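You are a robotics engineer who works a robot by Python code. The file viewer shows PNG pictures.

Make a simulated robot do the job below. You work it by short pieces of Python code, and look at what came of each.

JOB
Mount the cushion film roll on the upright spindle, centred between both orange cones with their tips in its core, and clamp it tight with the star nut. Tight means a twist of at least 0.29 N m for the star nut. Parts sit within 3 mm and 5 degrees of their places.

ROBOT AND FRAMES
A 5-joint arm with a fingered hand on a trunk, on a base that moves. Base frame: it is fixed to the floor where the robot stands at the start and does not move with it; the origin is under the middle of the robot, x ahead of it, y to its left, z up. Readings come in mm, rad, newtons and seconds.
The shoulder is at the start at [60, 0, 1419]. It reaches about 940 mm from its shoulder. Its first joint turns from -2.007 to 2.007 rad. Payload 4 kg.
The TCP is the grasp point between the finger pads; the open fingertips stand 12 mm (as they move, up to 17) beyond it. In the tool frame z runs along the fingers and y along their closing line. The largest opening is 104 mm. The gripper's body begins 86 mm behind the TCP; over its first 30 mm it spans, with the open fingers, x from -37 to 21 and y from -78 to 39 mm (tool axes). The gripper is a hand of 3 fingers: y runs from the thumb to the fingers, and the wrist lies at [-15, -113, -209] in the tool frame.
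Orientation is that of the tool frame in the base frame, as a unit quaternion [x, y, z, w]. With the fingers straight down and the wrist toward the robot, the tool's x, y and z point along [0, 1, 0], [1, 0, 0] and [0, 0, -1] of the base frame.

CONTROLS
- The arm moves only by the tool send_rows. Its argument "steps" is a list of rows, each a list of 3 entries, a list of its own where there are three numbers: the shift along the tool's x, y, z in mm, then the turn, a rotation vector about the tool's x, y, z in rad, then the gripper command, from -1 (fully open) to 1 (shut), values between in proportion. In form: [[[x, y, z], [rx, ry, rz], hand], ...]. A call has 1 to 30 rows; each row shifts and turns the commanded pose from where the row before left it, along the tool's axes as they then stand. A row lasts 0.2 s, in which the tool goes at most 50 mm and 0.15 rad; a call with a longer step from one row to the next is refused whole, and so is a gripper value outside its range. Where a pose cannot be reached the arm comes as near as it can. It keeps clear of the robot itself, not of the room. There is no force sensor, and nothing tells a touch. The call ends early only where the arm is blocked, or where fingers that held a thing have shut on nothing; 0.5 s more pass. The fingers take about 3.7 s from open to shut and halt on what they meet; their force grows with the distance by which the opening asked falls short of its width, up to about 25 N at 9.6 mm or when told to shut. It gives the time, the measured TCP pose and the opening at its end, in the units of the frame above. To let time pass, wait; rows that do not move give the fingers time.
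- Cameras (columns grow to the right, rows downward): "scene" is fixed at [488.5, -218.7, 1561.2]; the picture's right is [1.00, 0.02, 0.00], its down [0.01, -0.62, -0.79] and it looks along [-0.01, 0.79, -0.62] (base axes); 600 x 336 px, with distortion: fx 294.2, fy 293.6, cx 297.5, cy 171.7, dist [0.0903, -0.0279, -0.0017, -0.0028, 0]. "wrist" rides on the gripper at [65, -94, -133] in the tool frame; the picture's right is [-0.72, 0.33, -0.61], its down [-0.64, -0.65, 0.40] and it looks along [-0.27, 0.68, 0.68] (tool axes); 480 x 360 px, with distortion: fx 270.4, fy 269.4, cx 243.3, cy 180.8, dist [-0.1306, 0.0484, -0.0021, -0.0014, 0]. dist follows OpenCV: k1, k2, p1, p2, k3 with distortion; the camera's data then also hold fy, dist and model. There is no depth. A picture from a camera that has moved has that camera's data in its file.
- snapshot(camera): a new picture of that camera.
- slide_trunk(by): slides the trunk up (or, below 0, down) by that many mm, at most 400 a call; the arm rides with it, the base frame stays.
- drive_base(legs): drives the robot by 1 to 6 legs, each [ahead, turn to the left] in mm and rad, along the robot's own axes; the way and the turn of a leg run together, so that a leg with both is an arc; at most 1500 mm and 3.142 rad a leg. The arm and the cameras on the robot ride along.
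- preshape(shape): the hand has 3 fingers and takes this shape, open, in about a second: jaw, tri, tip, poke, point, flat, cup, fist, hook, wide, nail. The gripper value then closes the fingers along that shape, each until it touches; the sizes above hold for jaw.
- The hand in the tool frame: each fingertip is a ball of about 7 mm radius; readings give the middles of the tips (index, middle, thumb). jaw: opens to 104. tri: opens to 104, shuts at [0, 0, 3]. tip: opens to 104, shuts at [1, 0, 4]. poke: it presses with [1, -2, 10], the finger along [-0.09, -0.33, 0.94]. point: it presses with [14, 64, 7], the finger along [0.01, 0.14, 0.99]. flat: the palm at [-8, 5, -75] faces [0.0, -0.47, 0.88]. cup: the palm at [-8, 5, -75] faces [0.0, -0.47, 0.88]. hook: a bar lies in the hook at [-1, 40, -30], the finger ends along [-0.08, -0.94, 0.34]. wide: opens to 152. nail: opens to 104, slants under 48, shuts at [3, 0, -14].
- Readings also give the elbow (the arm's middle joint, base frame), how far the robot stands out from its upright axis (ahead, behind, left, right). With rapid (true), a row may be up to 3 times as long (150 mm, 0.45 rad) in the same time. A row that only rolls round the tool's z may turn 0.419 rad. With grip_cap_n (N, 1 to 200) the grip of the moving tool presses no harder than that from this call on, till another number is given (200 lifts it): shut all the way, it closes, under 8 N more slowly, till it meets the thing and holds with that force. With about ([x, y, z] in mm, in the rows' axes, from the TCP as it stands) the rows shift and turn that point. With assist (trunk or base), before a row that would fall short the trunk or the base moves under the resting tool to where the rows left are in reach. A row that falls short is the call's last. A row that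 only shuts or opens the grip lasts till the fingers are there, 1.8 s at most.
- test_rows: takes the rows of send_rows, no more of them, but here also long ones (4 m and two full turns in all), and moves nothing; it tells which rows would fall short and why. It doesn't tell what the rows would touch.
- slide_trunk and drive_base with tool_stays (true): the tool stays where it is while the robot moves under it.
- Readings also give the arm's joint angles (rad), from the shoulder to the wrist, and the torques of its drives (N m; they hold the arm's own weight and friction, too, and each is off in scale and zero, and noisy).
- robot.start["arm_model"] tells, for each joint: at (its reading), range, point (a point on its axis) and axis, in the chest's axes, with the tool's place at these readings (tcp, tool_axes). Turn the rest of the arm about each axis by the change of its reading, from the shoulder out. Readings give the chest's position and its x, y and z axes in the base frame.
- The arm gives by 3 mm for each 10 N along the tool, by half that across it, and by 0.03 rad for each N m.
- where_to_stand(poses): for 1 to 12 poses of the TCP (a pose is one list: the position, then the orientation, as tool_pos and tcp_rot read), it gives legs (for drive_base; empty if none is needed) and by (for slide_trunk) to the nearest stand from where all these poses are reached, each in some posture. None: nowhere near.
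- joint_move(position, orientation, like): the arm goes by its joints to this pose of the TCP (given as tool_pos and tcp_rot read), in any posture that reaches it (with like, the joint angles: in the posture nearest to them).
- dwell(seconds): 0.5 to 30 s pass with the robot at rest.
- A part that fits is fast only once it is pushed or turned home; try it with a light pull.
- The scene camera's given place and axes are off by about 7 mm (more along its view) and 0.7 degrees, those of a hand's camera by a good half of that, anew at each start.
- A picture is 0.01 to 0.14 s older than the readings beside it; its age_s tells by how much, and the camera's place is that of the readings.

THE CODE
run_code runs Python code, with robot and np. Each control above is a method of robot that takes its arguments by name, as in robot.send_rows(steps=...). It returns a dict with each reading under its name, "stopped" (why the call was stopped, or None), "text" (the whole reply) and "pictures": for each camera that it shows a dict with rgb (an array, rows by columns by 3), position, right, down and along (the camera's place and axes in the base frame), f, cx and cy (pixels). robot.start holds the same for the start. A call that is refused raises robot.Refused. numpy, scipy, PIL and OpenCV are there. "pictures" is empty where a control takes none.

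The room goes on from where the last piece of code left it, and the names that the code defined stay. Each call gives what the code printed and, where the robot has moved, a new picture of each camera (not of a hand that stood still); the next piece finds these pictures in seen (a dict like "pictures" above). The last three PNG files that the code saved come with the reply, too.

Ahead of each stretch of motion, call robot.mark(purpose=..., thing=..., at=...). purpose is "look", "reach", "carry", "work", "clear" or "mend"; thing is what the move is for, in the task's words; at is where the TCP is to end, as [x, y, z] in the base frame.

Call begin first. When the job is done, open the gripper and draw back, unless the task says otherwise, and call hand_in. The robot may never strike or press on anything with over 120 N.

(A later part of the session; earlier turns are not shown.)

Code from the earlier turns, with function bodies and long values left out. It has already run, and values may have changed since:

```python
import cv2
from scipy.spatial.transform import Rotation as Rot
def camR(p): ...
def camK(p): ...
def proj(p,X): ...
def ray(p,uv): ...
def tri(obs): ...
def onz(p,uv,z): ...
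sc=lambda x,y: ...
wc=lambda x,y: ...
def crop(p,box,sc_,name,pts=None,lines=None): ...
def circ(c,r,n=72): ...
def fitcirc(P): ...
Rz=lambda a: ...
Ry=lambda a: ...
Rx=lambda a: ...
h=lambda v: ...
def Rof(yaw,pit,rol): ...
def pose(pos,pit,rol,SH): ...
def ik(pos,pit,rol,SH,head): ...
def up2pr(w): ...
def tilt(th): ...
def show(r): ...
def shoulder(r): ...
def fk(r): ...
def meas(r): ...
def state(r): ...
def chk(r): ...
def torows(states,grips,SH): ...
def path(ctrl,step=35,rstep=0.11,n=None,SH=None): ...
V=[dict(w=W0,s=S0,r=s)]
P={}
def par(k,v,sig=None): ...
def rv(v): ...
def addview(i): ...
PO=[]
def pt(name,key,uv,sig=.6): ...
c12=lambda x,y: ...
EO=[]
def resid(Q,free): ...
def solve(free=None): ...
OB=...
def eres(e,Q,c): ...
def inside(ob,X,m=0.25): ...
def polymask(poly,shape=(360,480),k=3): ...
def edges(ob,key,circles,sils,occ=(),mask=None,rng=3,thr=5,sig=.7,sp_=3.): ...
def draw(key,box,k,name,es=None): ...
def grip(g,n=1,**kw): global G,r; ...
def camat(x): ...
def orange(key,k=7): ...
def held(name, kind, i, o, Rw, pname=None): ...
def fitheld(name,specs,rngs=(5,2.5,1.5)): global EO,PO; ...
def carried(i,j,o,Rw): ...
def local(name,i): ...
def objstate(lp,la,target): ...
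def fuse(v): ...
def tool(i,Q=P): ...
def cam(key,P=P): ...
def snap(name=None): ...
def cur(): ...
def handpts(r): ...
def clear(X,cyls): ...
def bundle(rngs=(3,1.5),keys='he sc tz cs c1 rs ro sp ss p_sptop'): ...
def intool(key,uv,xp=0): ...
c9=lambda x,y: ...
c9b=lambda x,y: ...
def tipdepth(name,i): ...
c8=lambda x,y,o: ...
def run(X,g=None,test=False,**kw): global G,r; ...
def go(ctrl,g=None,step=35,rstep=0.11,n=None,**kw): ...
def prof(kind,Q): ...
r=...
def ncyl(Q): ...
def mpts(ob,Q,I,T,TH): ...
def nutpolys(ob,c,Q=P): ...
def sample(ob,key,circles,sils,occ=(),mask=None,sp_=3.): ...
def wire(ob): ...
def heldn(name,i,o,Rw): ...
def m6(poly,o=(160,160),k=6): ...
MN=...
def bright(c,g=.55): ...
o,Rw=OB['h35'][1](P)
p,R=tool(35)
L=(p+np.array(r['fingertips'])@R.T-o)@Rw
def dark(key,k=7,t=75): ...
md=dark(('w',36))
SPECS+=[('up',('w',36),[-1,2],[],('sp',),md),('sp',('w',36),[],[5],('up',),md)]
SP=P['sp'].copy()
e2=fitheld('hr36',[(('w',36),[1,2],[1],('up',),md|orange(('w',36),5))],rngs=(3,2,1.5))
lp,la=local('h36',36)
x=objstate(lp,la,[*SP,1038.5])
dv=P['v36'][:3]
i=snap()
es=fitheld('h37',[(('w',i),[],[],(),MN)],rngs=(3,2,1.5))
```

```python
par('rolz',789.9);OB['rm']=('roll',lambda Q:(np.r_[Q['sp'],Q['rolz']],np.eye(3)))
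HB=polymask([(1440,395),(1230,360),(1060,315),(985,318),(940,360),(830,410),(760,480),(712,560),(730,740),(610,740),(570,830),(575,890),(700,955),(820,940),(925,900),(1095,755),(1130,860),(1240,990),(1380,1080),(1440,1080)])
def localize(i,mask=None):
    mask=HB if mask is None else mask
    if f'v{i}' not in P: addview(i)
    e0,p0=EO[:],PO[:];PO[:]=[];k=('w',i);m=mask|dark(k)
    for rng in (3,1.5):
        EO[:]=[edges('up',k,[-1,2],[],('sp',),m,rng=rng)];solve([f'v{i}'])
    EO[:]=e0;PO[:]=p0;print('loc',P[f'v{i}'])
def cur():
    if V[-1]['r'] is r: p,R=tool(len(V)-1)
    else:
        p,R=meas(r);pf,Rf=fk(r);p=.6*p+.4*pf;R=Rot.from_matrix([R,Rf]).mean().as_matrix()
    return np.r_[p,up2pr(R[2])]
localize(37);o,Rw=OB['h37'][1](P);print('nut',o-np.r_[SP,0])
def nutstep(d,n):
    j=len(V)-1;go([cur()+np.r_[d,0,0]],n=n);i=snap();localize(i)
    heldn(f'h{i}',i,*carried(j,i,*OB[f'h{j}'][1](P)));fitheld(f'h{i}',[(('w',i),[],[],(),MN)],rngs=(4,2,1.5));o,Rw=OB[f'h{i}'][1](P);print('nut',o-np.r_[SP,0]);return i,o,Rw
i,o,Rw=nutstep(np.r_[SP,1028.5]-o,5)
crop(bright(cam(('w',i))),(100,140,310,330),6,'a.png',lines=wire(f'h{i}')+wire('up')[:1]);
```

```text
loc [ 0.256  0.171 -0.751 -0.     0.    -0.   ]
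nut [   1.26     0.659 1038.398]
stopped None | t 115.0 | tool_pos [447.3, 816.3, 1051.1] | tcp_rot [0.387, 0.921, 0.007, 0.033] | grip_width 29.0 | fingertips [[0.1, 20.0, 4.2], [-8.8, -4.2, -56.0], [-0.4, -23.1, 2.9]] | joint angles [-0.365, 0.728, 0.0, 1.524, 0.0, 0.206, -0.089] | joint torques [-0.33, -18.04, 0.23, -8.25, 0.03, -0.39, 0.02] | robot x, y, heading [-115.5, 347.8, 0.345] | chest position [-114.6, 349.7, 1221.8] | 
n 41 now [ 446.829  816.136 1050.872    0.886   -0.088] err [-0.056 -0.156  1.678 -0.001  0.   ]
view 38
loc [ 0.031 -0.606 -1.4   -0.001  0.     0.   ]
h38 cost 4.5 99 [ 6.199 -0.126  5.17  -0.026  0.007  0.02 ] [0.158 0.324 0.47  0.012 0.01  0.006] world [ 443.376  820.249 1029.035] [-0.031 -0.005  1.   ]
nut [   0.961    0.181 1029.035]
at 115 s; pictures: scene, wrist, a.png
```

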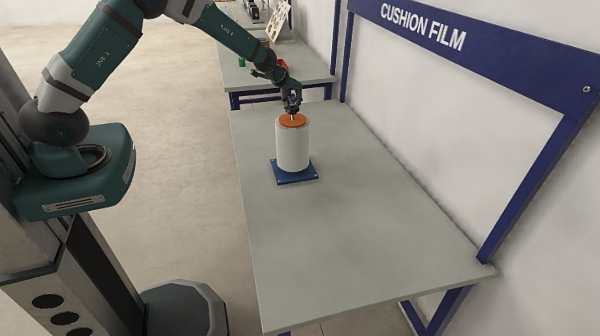

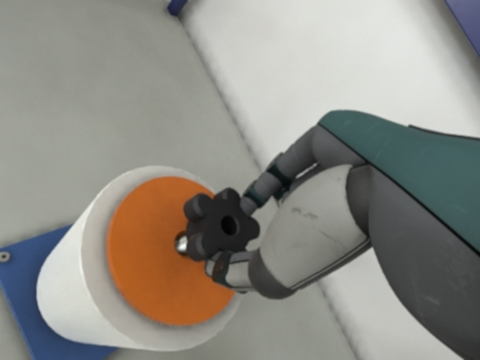

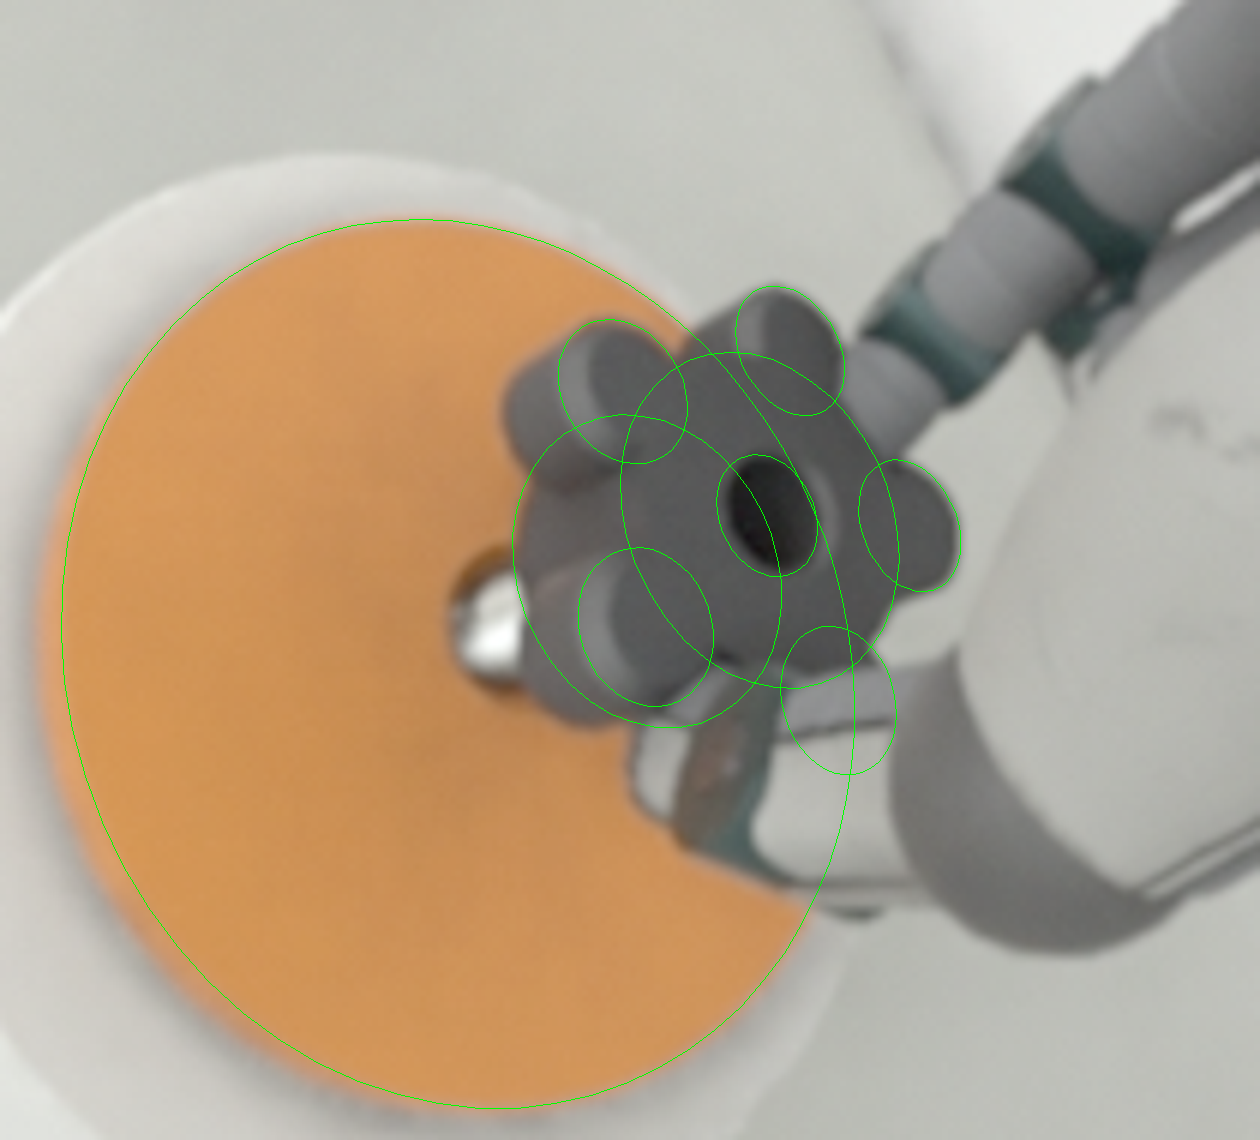

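```python
i,o,Rw=nutstep([0.5,0.3,-5],3)
crop(bright(cam(('w',i))),(100,140,310,330),6,'a.png',lines=wire(f'h{i}')+wire('up')[:1]);
```

```text
stopped None | t 116.1 | tool_pos [448.7, 815.5, 1043.7] | tcp_rot [0.387, 0.921, 0.007, 0.033] | grip_width 30.0 | fingertips [[0.9, 19.7, 3.1], [-8.8, -4.2, -56.0], [-0.3, -23.3, 2.4]] | joint angles [-0.363, 0.737, 0.0, 1.524, 0.0, 0.197, -0.089] | joint torques [-0.77, -18.28, 0.12, -7.82, 0.0, -0.53, 0.06] | robot x, y, heading [-115.6, 347.8, 0.345] | chest position [-114.6, 349.7, 1221.8] | 
n 42 now [ 448.113  815.327 1044.441    0.886   -0.088] err [ 0.618 -0.889 -0.098 -0.001  0.001]
view 39
loc [-0.314  0.15  -0.41  -0.     0.     0.   ]
h39 cost 5.0 99 [ 6.903 -0.394  5.045 -0.001  0.011  0.001] [0.154 0.314 0.462 0.012 0.011 0.006] world [ 443.419  820.246 1023.603] [-0.039  0.002  0.999]
nut [   1.003    0.179 1023.603]
at 116 s; pictures: scene, wrist, a.png
```

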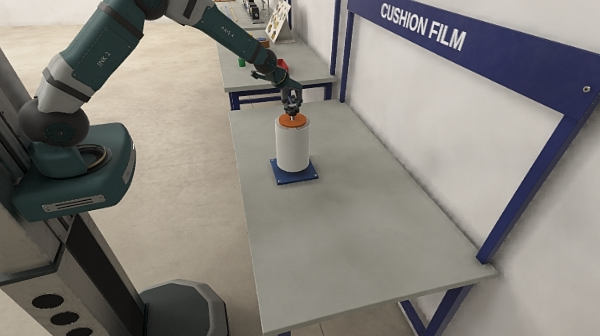

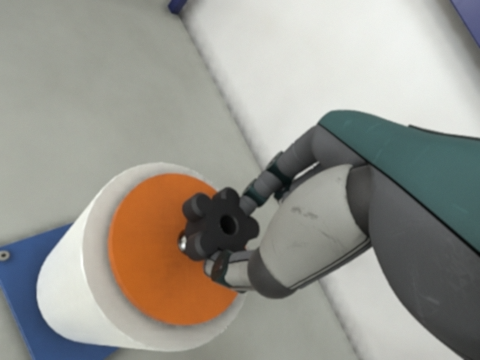

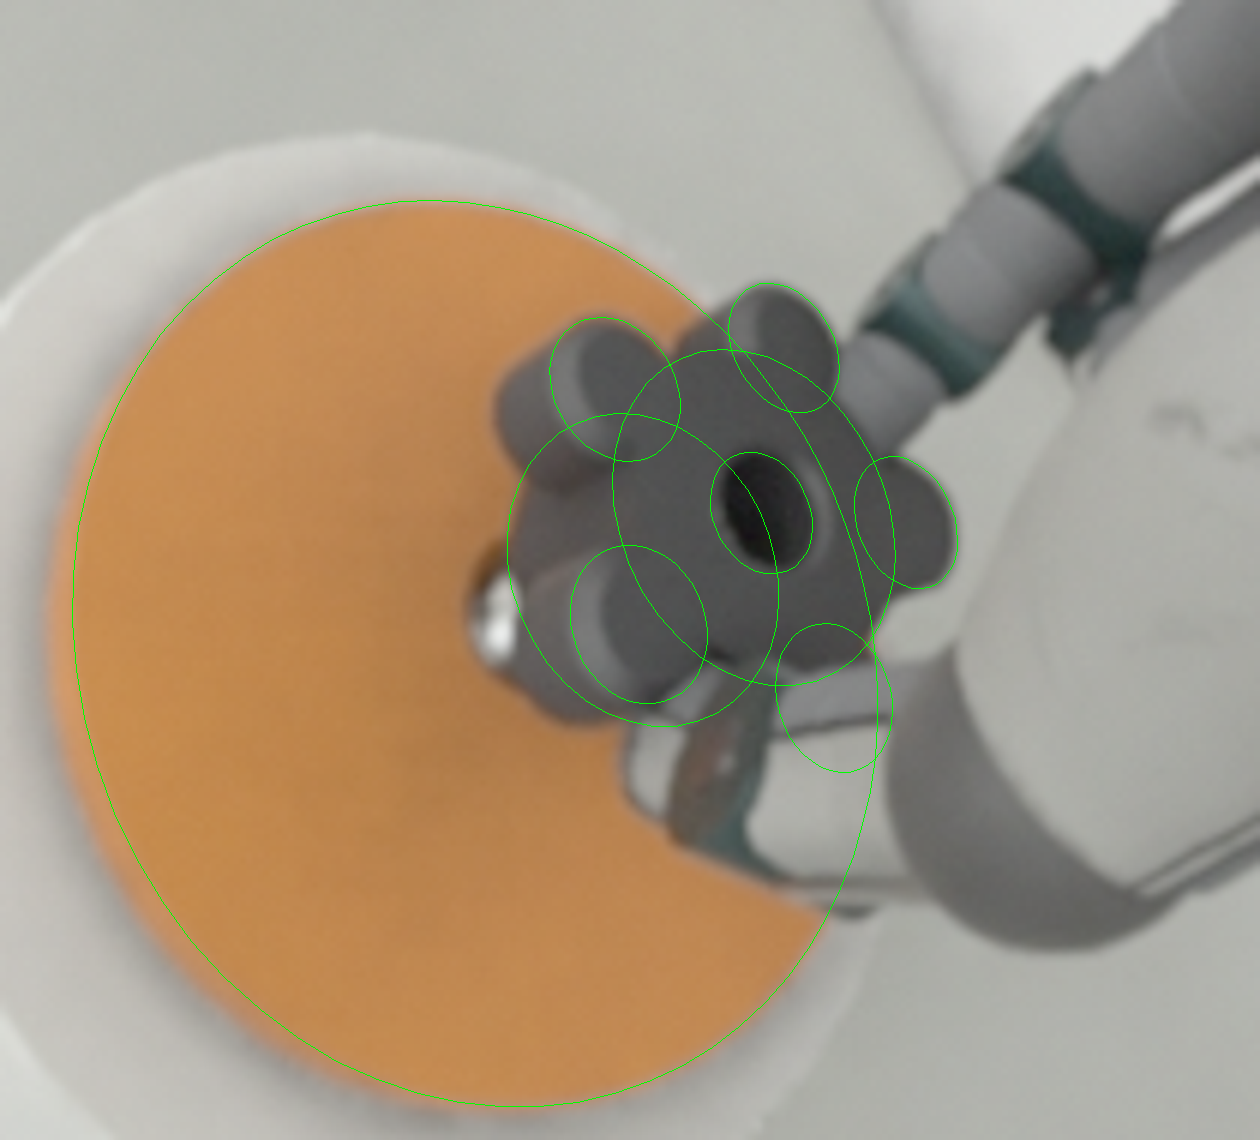

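```python
for k in range(4):
    z0=o[2];i,o,Rw=nutstep([-0.3 if k==0 else 0,0.3 if k==0 else 0,-5],3)
    if z0-o[2]<3.6 or r['joint torques'][5]>-0.15: break
crop(bright(cam(('w',i))),(100,140,310,330),6,'a.png',lines=wire(f'h{i}')+wire('up')[:1]);
```

```text
stopped None | t 116.9 | tool_pos [447.2, 815.7, 1039.8] | tcp_rot [0.387, 0.921, 0.007, 0.033] | grip_width 28.1 | fingertips [[0.5, 20.4, 4.0], [-8.8, -4.2, -56.0], [-0.3, -23.3, 2.4]] | joint angles [-0.365, 0.745, 0.0, 1.525, 0.0, 0.188, -0.089] | joint torques [-0.89, -17.65, 0.42, -7.7, 0.04, -0.49, 0.06] | robot x, y, heading [-115.6, 347.8, 0.345] | chest position [-114.7, 349.6, 1221.9] | 
n 43 now [ 446.822  815.815 1040.256    0.886   -0.088] err [-0.487 -0.179  1.232 -0.001  0.   ]
view 40
loc [-0.064  0.287 -0.321 -0.     0.    -0.   ]
h40 cost 4.8 98 [ 6.302  0.095  5.338  0.012  0.009 -0.03 ] [0.161 0.328 0.479 0.012 0.01  0.006] world [ 443.502  820.472 1019.064] [-0.037  0.017  0.999]
nut [   1.087    0.404 1019.064]
stopped None | t 117.7 | tool_pos [446.9, 816.7, 1034.7] | tcp_rot [0.388, 0.921, 0.006, 0.033] | grip_width 26.4 | fingertips [[0.5, 20.4, 4.0], [-8.8, -4.2, -56.0], [-0.3, -23.3, 2.4]] | joint angles [-0.365, 0.756, 0.0, 1.522, 0.0, 0.18, -0.089] | joint torques [-0.38, -19.09, 0.09, -8.58, 0.04, -0.75, 0.05] | robot x, y, heading [-115.6, 347.8, 0.345] | chest position [-114.8, 349.6, 1221.8] | 
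n 44 now [ 446.842  816.656 1035.074    0.887   -0.089] err [-0.101  0.415  0.345  0.    -0.   ]
view 41
loc [-0.163 -0.009 -1.208 -0.001  0.     0.   ]
h41 cost 5.8 105 [ 6.198 -0.034  5.806 -0.006  0.001  0.014] [0.157 0.326 0.474 0.012 0.01  0.006] world [ 443.876  820.533 1012.729] [-0.041  0.015  0.999]
nut [   1.461    0.465 1012.729]
stopped None | t 118.8 | tool_pos [448.4, 816.9, 1032.8] | tcp_rot [0.387, 0.921, 0.007, 0.033] | grip_width 27.9 | fingertips [[-0.1, 19.2, 4.4], [-8.8, -2.2, -55.4], [-0.3, -23.3, 2.4]] | joint angles [-0.365, 0.763, 0.0, 1.52, 0.0, 0.175, -0.089] | joint torques [-1.3, -16.8, -0.09, -6.56, 0.06, 0.0, 0.08] | robot x, y, heading [-115.6, 347.8, 0.345] | chest position [-114.9, 349.2, 1221.9] | 
n 45 now [ 447.913  816.689 1032.665    0.886   -0.088] err [ 0.669  0.243  3.804 -0.002  0.002]
view 42
loc [-0.098 -0.055 -1.039 -0.001  0.     0.   ]
h42 cost 3.6 100 [ 6.155 -0.22   4.524  0.021 -0.027  0.013] [0.155 0.324 0.473 0.011 0.01  0.006] world [ 443.757  820.557 1011.329] [-0.007  0.008  1.   ]
nut [   1.341    0.489 1011.329]
at 119 s; pictures: scene, wrist, a.png
```

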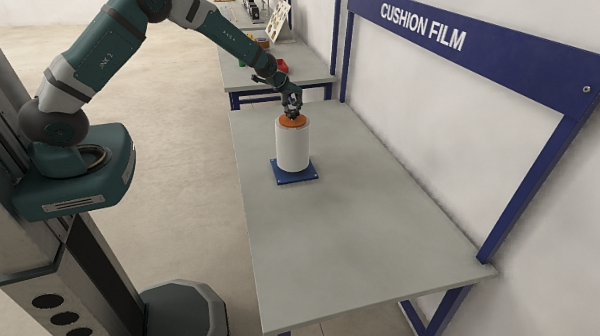

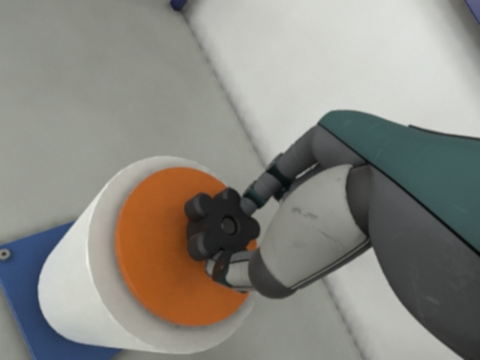

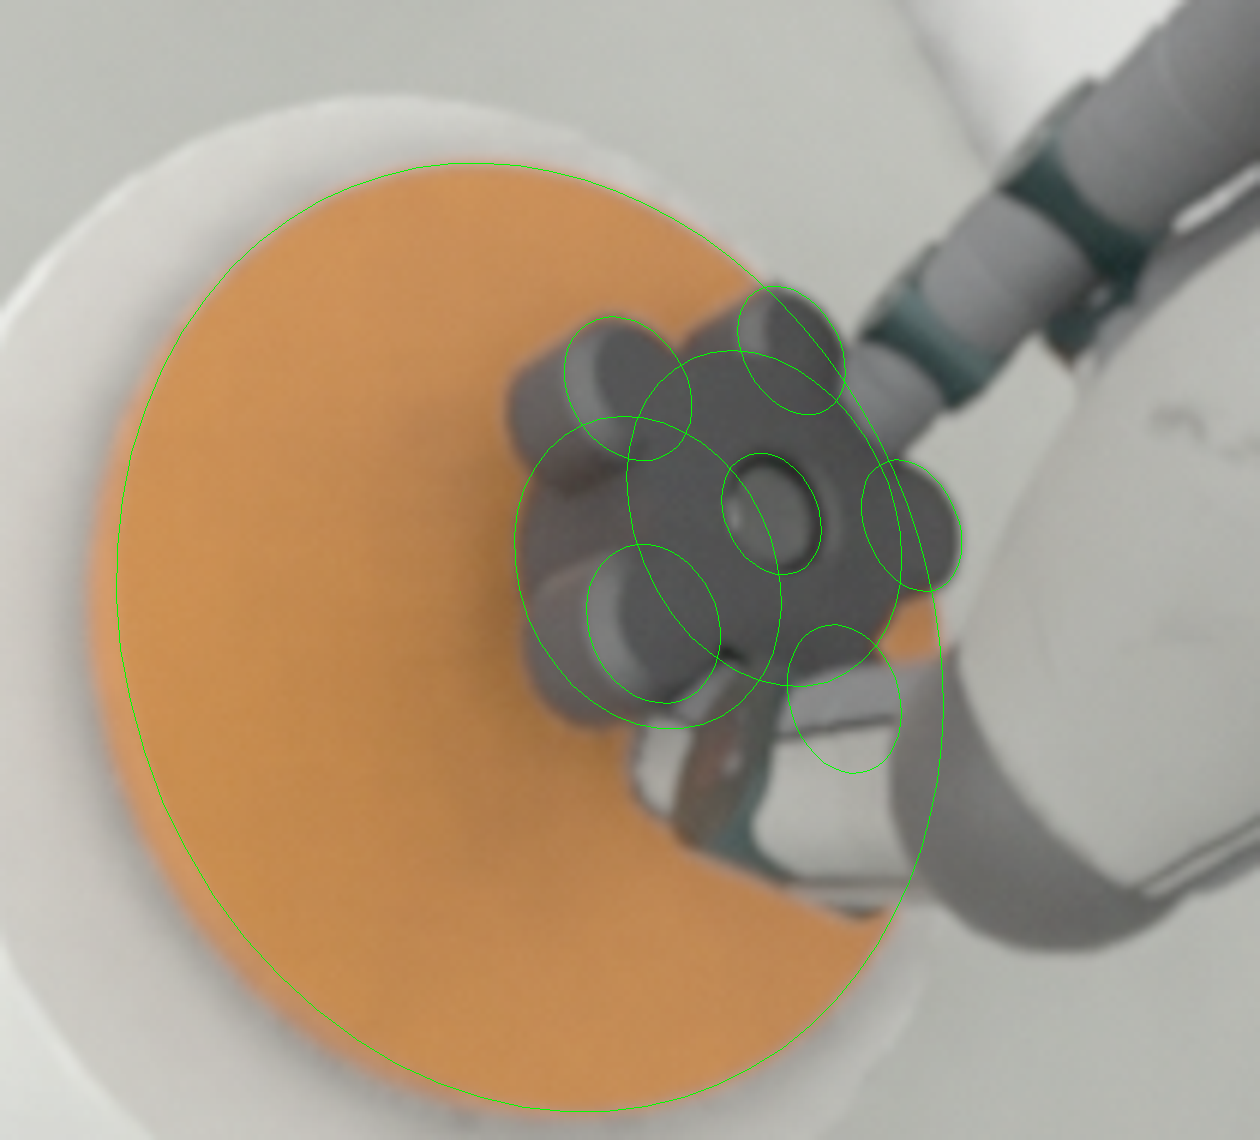

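```python
o,Rw=OB['h42'][1](P);ang0=np.arctan2(Rw[1,0],Rw[0,0]);p,R=tool(42);tt=p+R@np.array(r['fingertips'][2])-np.r_[SP,0]
azt=np.arctan2(tt[1],tt[0]);val=ang0+np.radians(108);print(np.degrees([ang0,azt,val]),tt)
def lean(d): d=np.radians(d);return np.array([0,np.sin(d),-np.cos(d)])
def ring(az,rad,z): return np.r_[SP+rad*np.array([np.cos(az),np.sin(az)]),z]
TH_=np.array([0.3,-55.3,2.7]);xe=objstate(TH_,lean(19),ring(val,30,1026.5))
robot.mark(purpose='work',thing='star nut',at=[float(v) for v in xe[:3].round()])
grip(0.1,grip_cap_n=200)
c0=cur();t0=np.array(r['fingertips'][2]);R0_=pose(c0[:3],c0[3],c0[4],shoulder(r)[0])[0];w0=R0_[2];T0=c0[:3]+R0_@t0;print(T0-np.r_[SP,0])
n=11;X=[c0];gs=[]
for k in range(1,n+1):
    u=k/n;X.append(objstate(t0*(1-u)+TH_*u,w0*(1-u)+lean(19)*u,T0*(1-u)+ring(val,30,1026.5)*u+np.sin(np.pi*u)*2*np.array([np.cos(val),np.sin(val),0])));gs.append(0.1-0.91*min(1,(k+1)/n))
run(np.array(X),g=gs);i=snap();p,R=tool(i)
crop(bright(cam(('w',i))),(60,160,320,360),5,'a.png',lines=wire('h42')+wire('up')[:1],pts=p+np.array(r['fingertips'])@R.T)
crop(bright(cam(('s',i))),(252,70,332,140),14,'b.png',pts=p+np.array(r['fingertips'])@R.T);
```

```text
[ 133.434 -118.292  241.434] [ -10.842  -20.143 1027.97 ]
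stopped None | t 120.3 | tool_pos [446.8, 816.1, 1028.7] | tcp_rot [0.386, 0.922, 0.006, 0.032] | grip_width 47.8 | fingertips [[0.0, 30.6, 4.0], [-9.0, -4.1, -47.1], [0.1, -31.0, 3.1]] | joint angles [-0.365, 0.764, 0.0, 1.524, 0.0, 0.169, -0.087] | joint torques [-0.11, -18.79, -0.24, -8.34, 0.08, -0.66, 0.05] | robot x, y, heading [-115.6, 347.8, 0.345] | chest position [-114.9, 349.6, 1221.9] | 
state [ 446.8    816.1   1028.7      0.887   -0.086] fk diff [ 0.251 -0.531 -2.161] [-0.001  0.001  0.003]
[ -17.709  -25.413 1025.337]
stopped None | t 122.8 | tool_pos [467.7, 827.5, 1046.6] | tcp_rot [0.417, 0.894, 0.147, 0.071] | grip_width 93.2 | fingertips [[-0.6, 54.1, 3.9], [-9.0, -4.1, -47.1], [-0.4, -54.7, 3.2]] | joint angles [-0.353, 0.737, 0.0, 1.669, 0.0, -0.237, -0.005] | joint torques [0.04, -18.5, 0.06, -8.07, 0.07, -0.85, 0.09] | robot x, y, heading [-115.6, 347.8, 0.345] | chest position [-114.9, 349.6, 1221.9] | 
n 47 now [ 467.35   827.185 1047.376    0.598   -0.005] err [-0.458  0.849  0.319  0.004 -0.005]
view 43
at 123 s; pictures: scene, wrist, a.png, b.png
```

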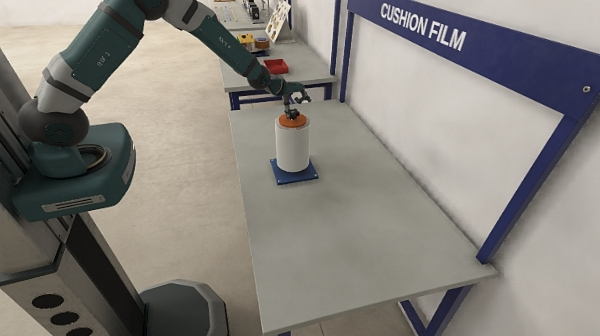

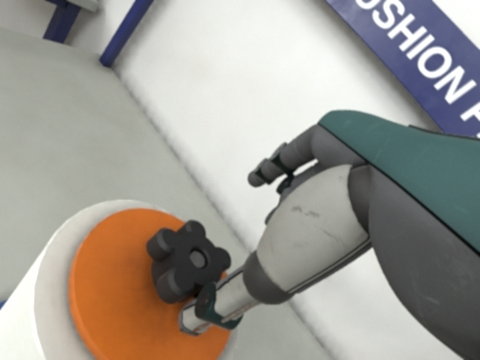

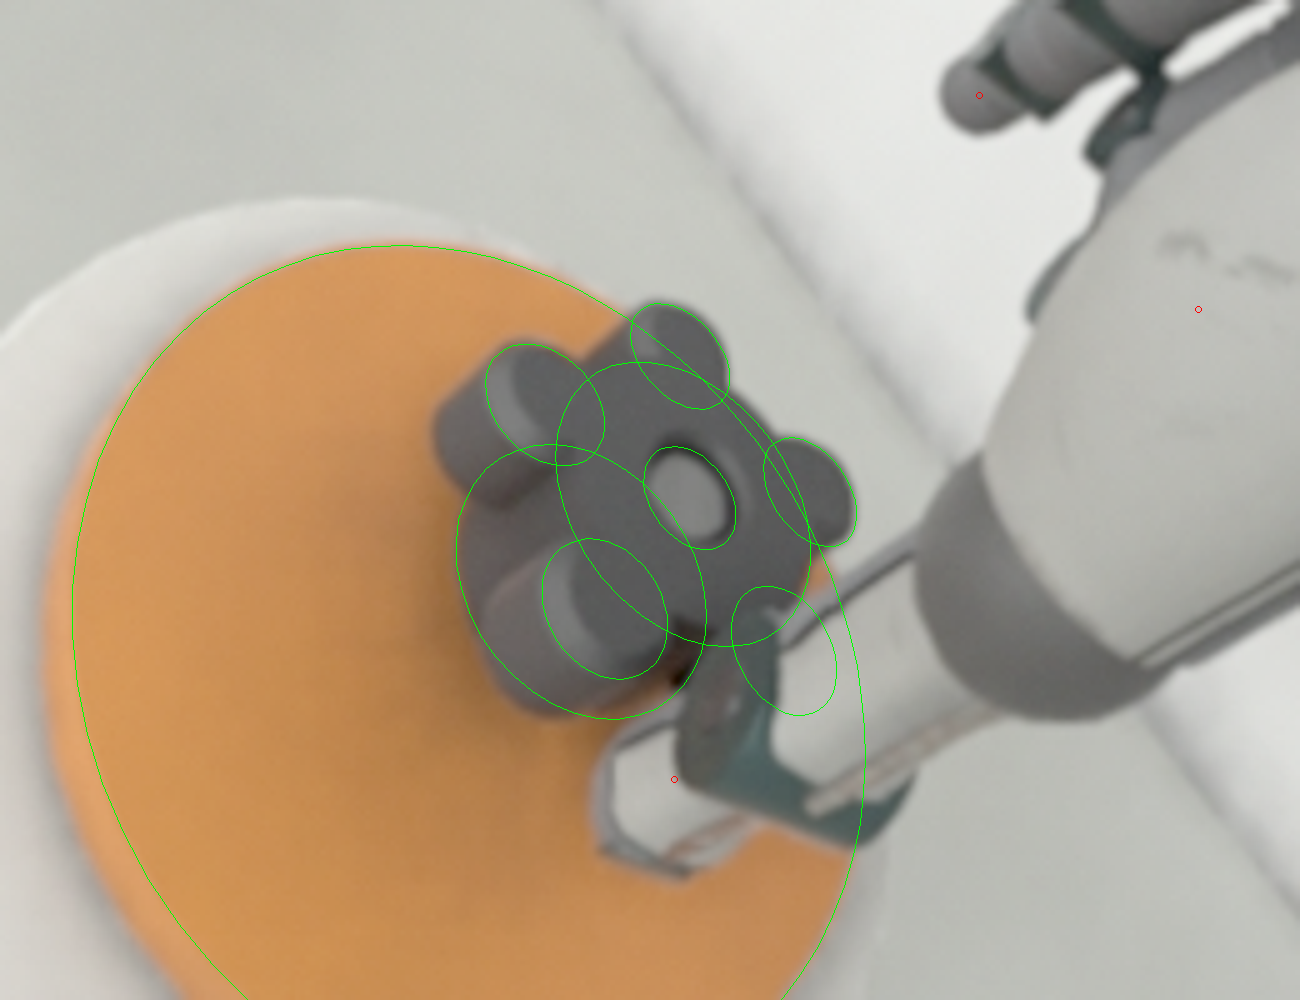

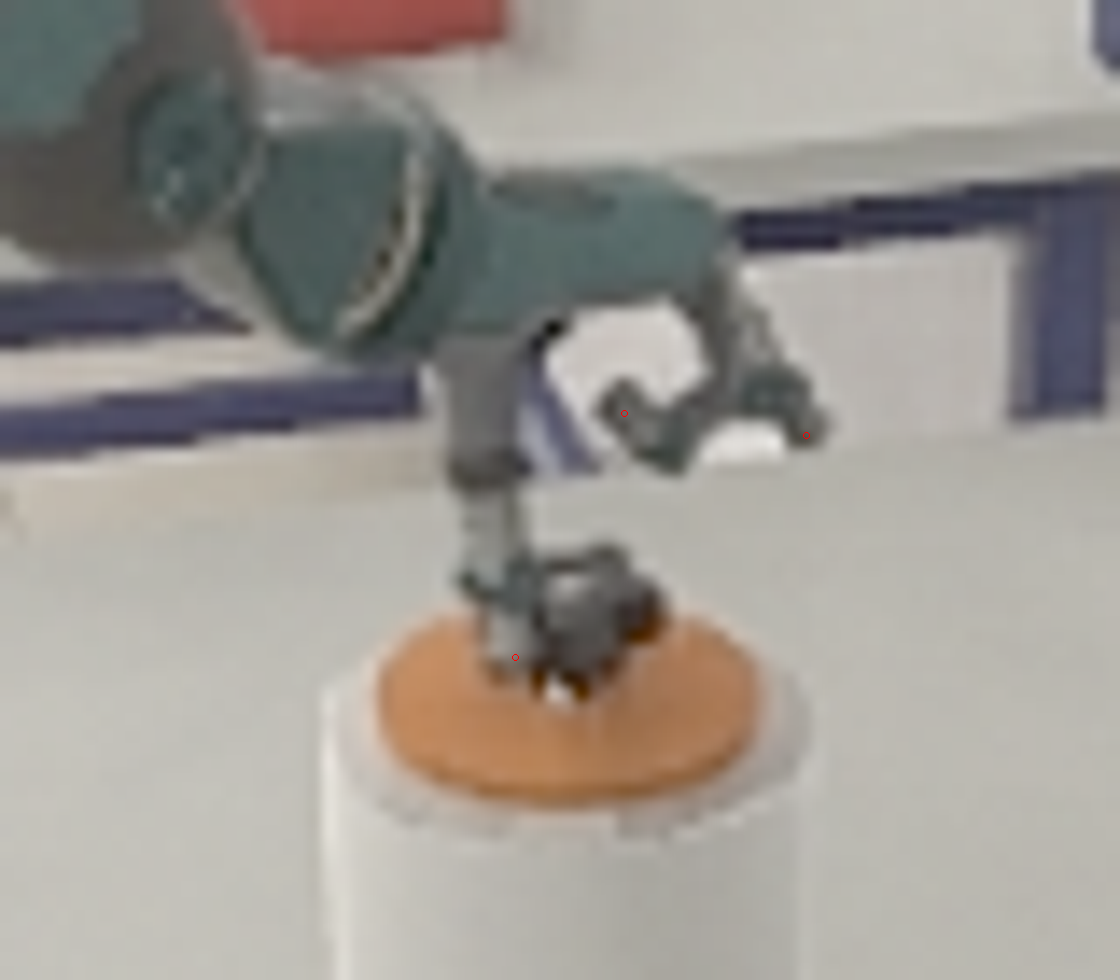

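```python
MH=polymask([(1440,395),(1230,360),(1060,315),(985,318),(940,360),(830,410),(730,520),(780,580),(790,660),(750,740),(715,785),(650,835),(600,835),(575,890),(520,925),(525,1015),(600,1025),(700,1010),(745,945),(850,925),(1095,755),(1130,860),(1240,990),(1380,1080),(1440,1080)])
NZ=[];par('hn',[1011.5,ang0]);OB['hn']=('nut',lambda Q:(np.r_[Q['sp'],Q['hn'][0]],Rz(Q['hn'][1])))
def nutmeas(i,ang,z=None,search=0):
    localize(i,MH);z=P['hn'][0] if z is None else z
    if search:
        c=cam(('w',i));D=(V[i]['w']['rgb'].max(2)<80);best=[]
        for a in ang+np.radians(np.arange(-search,search+1,2)):
            P['hn']=np.array([z,a]);m=np.zeros((360,480),np.uint8)
            for q in nutpolys('hn',c): cv2.fillConvexPoly(m,np.round(q*8).astype(np.int32),1,shift=3)
            best.append((((m>0)!=D)[MH==0].sum(),a))
        ang=min(best)[1]
    P['hn']=np.array([z,ang]);fitheld('hn',[(('w',i),[],[],(),MH)],rngs=(4,2,1.5))
    p,R=tool(i);t=p+R@np.array(V[i]['r']['fingertips'][2])-np.r_[SP,0];NZ.append((i,*P['hn']))
    print('NUT z %.2f ang %.1f | thumb r %.1f az %.1f z %.1f'%(P['hn'][0],np.degrees(P['hn'][1]),np.hypot(*t[:2]),np.degrees(np.arctan2(t[1],t[0]))%360,t[2]))
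def nutpic(i):
    p,R=tool(i);crop(bright(cam(('w',i))),(60,180,300,360),5,'a.png',lines=wire('hn')+wire('up')[:1],pts=p+np.array(V[i]['r']['fingertips'])@R.T);crop(bright(cam(('s',i))),(262,90,322,140),14,'b.png')
nutmeas(43,ang0)
TH_=np.array([0,-55.6,3.0]);AZ=val
def thumbnow():
    c0=cur();t=c0[:3]+pose(c0[:3],c0[3],c0[4],shoulder(r)[0])[0]@TH_-np.r_[SP,0];a=np.arctan2(t[1],t[0]);a+=2*np.pi*np.round((AZ-a)/2/np.pi);return a,np.hypot(*t[:2]),t[2]
def wind(az_end,z_end,rad=28,dstep=18,**kw):
    global AZ
    a0,r0,z0=thumbnow();c0=cur();w=pose(c0[:3],c0[3],c0[4],shoulder(r)[0])[0][2]
    n=int(np.ceil(abs(np.degrees(az_end-a0))/dstep))+1;v=np.array([min(1,(k+1)/2,(n-k)/2) for k in range(n)]);U=np.cumsum(v)/v.sum()
    X=[c0]+[objstate(TH_,w,ring(a0+(az_end-a0)*u,rad+(r0-rad)*max(0,1-(k+1)/2),z0+(z_end-z0)*u)) for k,u in enumerate(U)]
    run(np.array(X),**kw);AZ=az_end
wind(val-2*np.pi-np.radians(15),1024.5);i=snap();nutmeas(i,ang0-2*np.pi-np.radians(11),search=36);nutpic(i)
```

```text
loc [ 0.3   -0.284 -0.391 -0.001  0.     0.   ]
hn cost 15.0 115 [1012.793    2.338] [0.096 0.005] world [ 442.416  820.068 1012.793] [0. 0. 1.]
NUT z 1012.79 ang 134.0 | thumb r 29.5 az 243.1 z 1026.4
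stopped None | t 127.6 | tool_pos [461.8, 833.2, 1045.5] | tcp_rot [0.41, 0.897, 0.149, 0.072] | grip_width 97.0 | fingertips [[-0.6, 54.1, 3.9], [-9.0, -4.1, -47.1], [1.1, -58.7, 2.4]] | joint angles [-0.367, 0.742, 0.0, 1.672, 0.0, -0.251, -0.007] | joint torques [-1.49, -18.74, 0.0, -8.61, 0.05, -1.31, 0.23] | robot x, y, heading [-115.6, 347.8, 0.345] | chest position [-115.0, 349.2, 1221.9] | 
n 48 now [ 461.26   833.39  1045.771    0.592   -0.008] err [-1.006 -0.127  0.543 -0.005 -0.002]
view 44
loc [ 0.183  0.293 -0.778 -0.     0.    -0.   ]
hn cost 7.2 86 [1011.145   -3.798] [0.097 0.006] world [ 442.416  820.068 1011.145] [-0.  0.  1.]
NUT z 1011.14 ang -217.6 | thumb r 31.5 az 223.3 z 1023.4
at 128 s; pictures: scene, wrist, a.png, b.png
```

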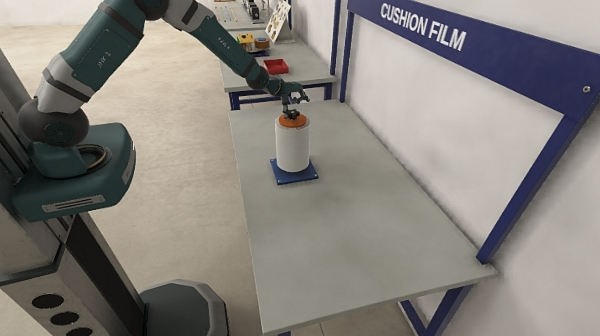

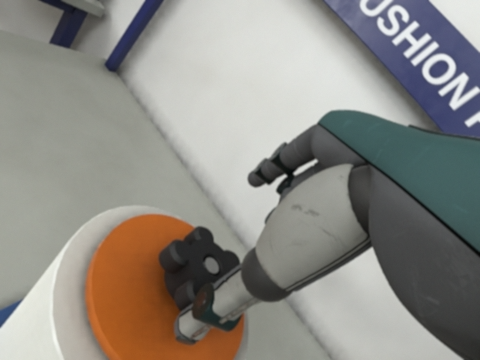

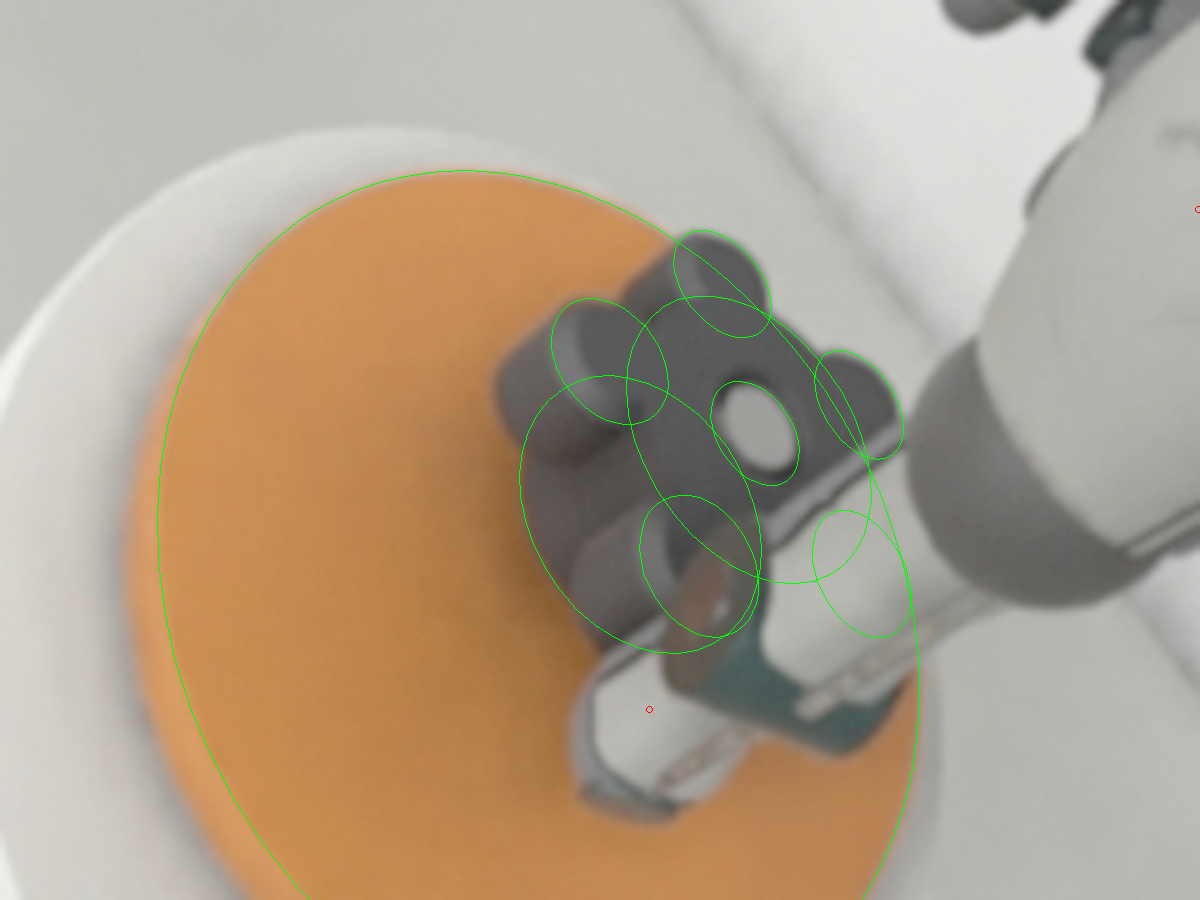

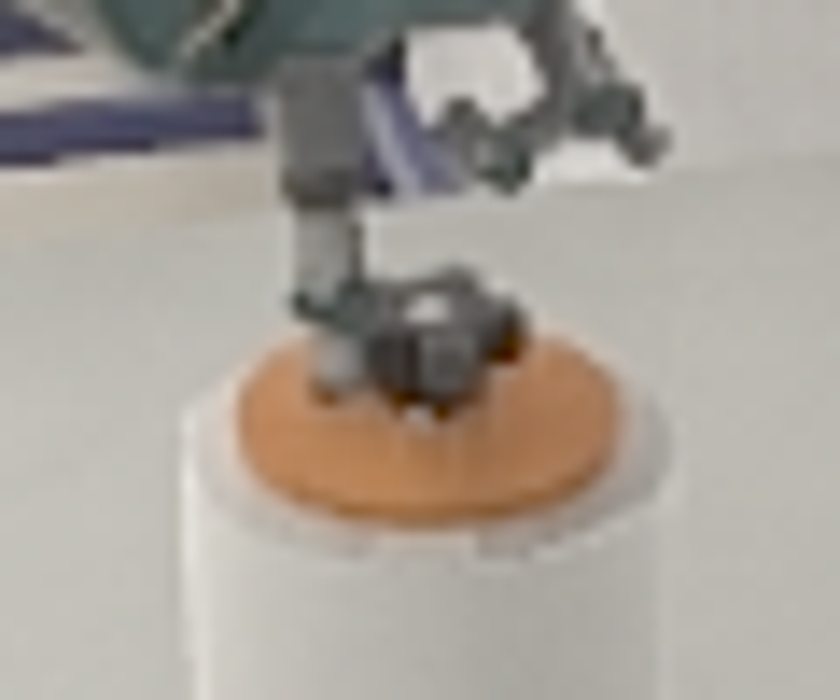

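```python
wind(AZ-2*np.pi+np.radians(10),1023.3,rad=23);i=snap();nutmeas(i,AZ-np.radians(108-8),z=1009,search=36);nutpic(i)
```

```text
stopped None | t 132.3 | tool_pos [470.1, 835.3, 1044.2] | tcp_rot [0.413, 0.896, 0.149, 0.071] | grip_width 94.3 | fingertips [[-0.6, 54.1, 3.9], [-9.0, -4.1, -47.1], [0.4, -57.2, 2.6]] | joint angles [-0.361, 0.757, 0.0, 1.642, 0.0, -0.236, -0.005] | joint torques [-1.87, -18.29, -0.07, -8.08, 0.06, -0.82, 0.23] | robot x, y, heading [-115.6, 347.8, 0.345] | chest position [-114.8, 349.2, 1221.9] | 
n 49 now [ 469.527  835.215 1045.039    0.593   -0.005] err [ 0.662  0.745  0.772 -0.     0.003]
view 45
loc [-0.426 -0.41  -1.005 -0.001  0.     0.   ]
hn cost 11.3 97 [1009.278  -10.364] [0.1   0.005] world [ 442.416  820.068 1009.278] [-0.  0.  1.]
NUT z 1009.28 ang -593.8 | thumb r 24.1 az 234.3 z 1022.9
at 132 s; pictures: scene, wrist, a.png, b.png
```

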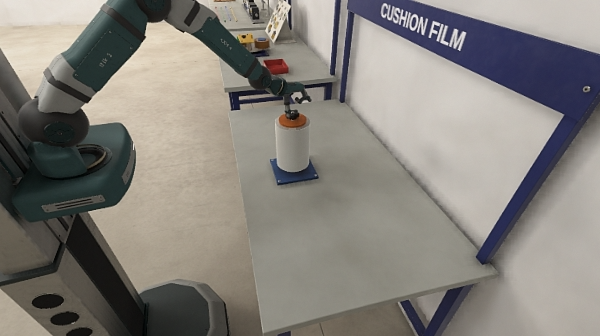

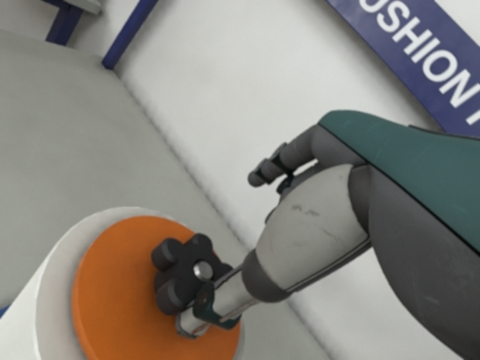

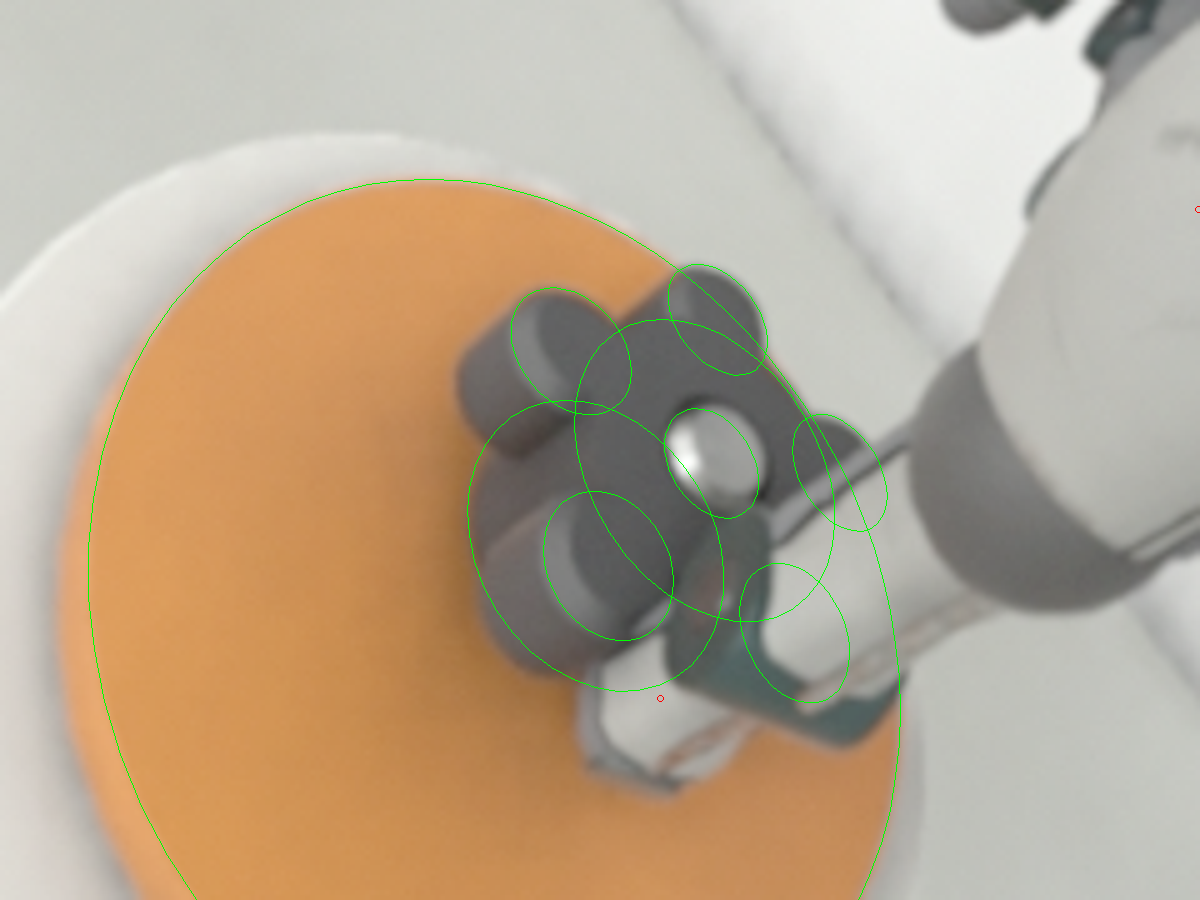

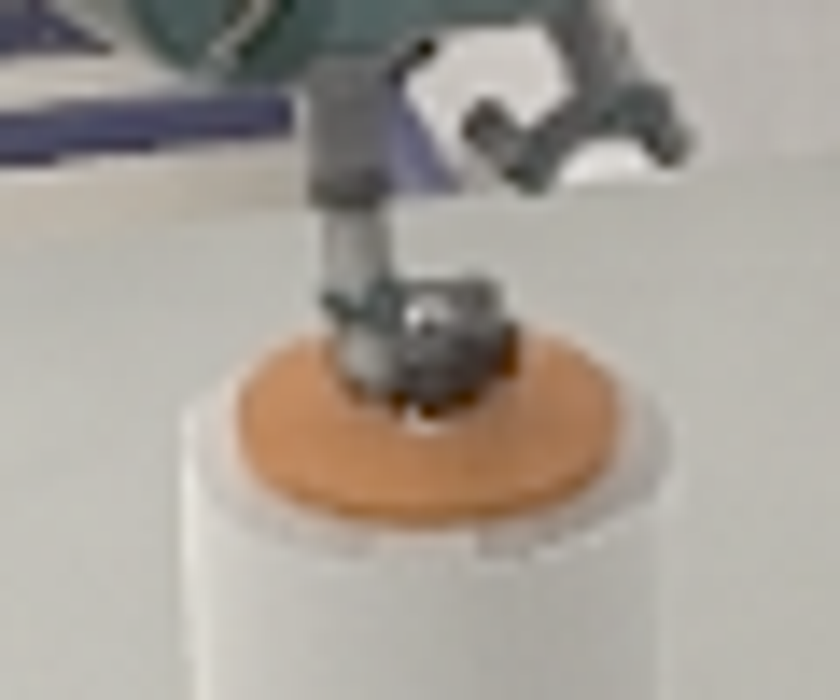

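```python
wind(AZ-3*np.pi,1021.0,rad=23.3,dstep=19.2)
if r['stopped'] is None and abs(r['joint torques'][0])<5:
    wind(AZ-3*np.pi,1018.4,rad=23.3,dstep=19.2)
i=snap();nutmeas(i,AZ-np.radians(110),z=1004,search=36);nutpic(i)
```

```text
stopped None | t 138.6 | tool_pos [495.8, 873.7, 1042.1] | tcp_rot [0.407, 0.898, 0.149, 0.069] | grip_width 91.4 | fingertips [[-0.6, 54.1, 3.9], [-9.0, -4.1, -47.1], [-0.2, -49.2, 3.9]] | joint angles [-0.377, 0.867, 0.0, 1.431, 0.0, -0.136, -0.003] | joint torques [0.7, -19.6, -0.05, -8.17, 0.09, -0.84, -0.12] | robot x, y, heading [-115.5, 347.8, 0.345] | chest position [-115.0, 349.8, 1221.9] | 
n 50 now [ 495.45   873.825 1043.167    0.593   -0.003] err [ 1.543  0.12   1.225 -0.     0.002]
stopped None | t 145.3 | tool_pos [466.8, 832.0, 1038.5] | tcp_rot [0.41, 0.897, 0.147, 0.073] | grip_width 91.6 | fingertips [[-0.6, 54.1, 3.9], [-9.0, -4.1, -47.1], [1.7, -52.9, 2.9]] | joint angles [-0.361, 0.763, 0.0, 1.655, 0.0, -0.251, -0.014] | joint torques [-2.35, -18.29, -0.34, -7.79, 0.03, -0.77, 0.25] | robot x, y, heading [-115.6, 347.8, 0.345] | chest position [-115.0, 348.0, 1220.4] | 
n 51 now [ 466.325  831.671 1038.056    0.596   -0.013] err [-2.559 -2.337 -1.303  0.003 -0.01 ]
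view 46
loc [ 0.006  0.465 -0.049 -0.     0.    -0.   ]
hn cost 11.5 96 [1004.14   -29.245] [0.099 0.005] world [ 442.416  820.068 1004.14 ] [-0.  0.  1.]
NUT z 1004.14 ang -1675.6 | thumb r 23.0 az 233.0 z 1018.0
at 145 s; pictures: scene, wrist, a.png, b.png
```

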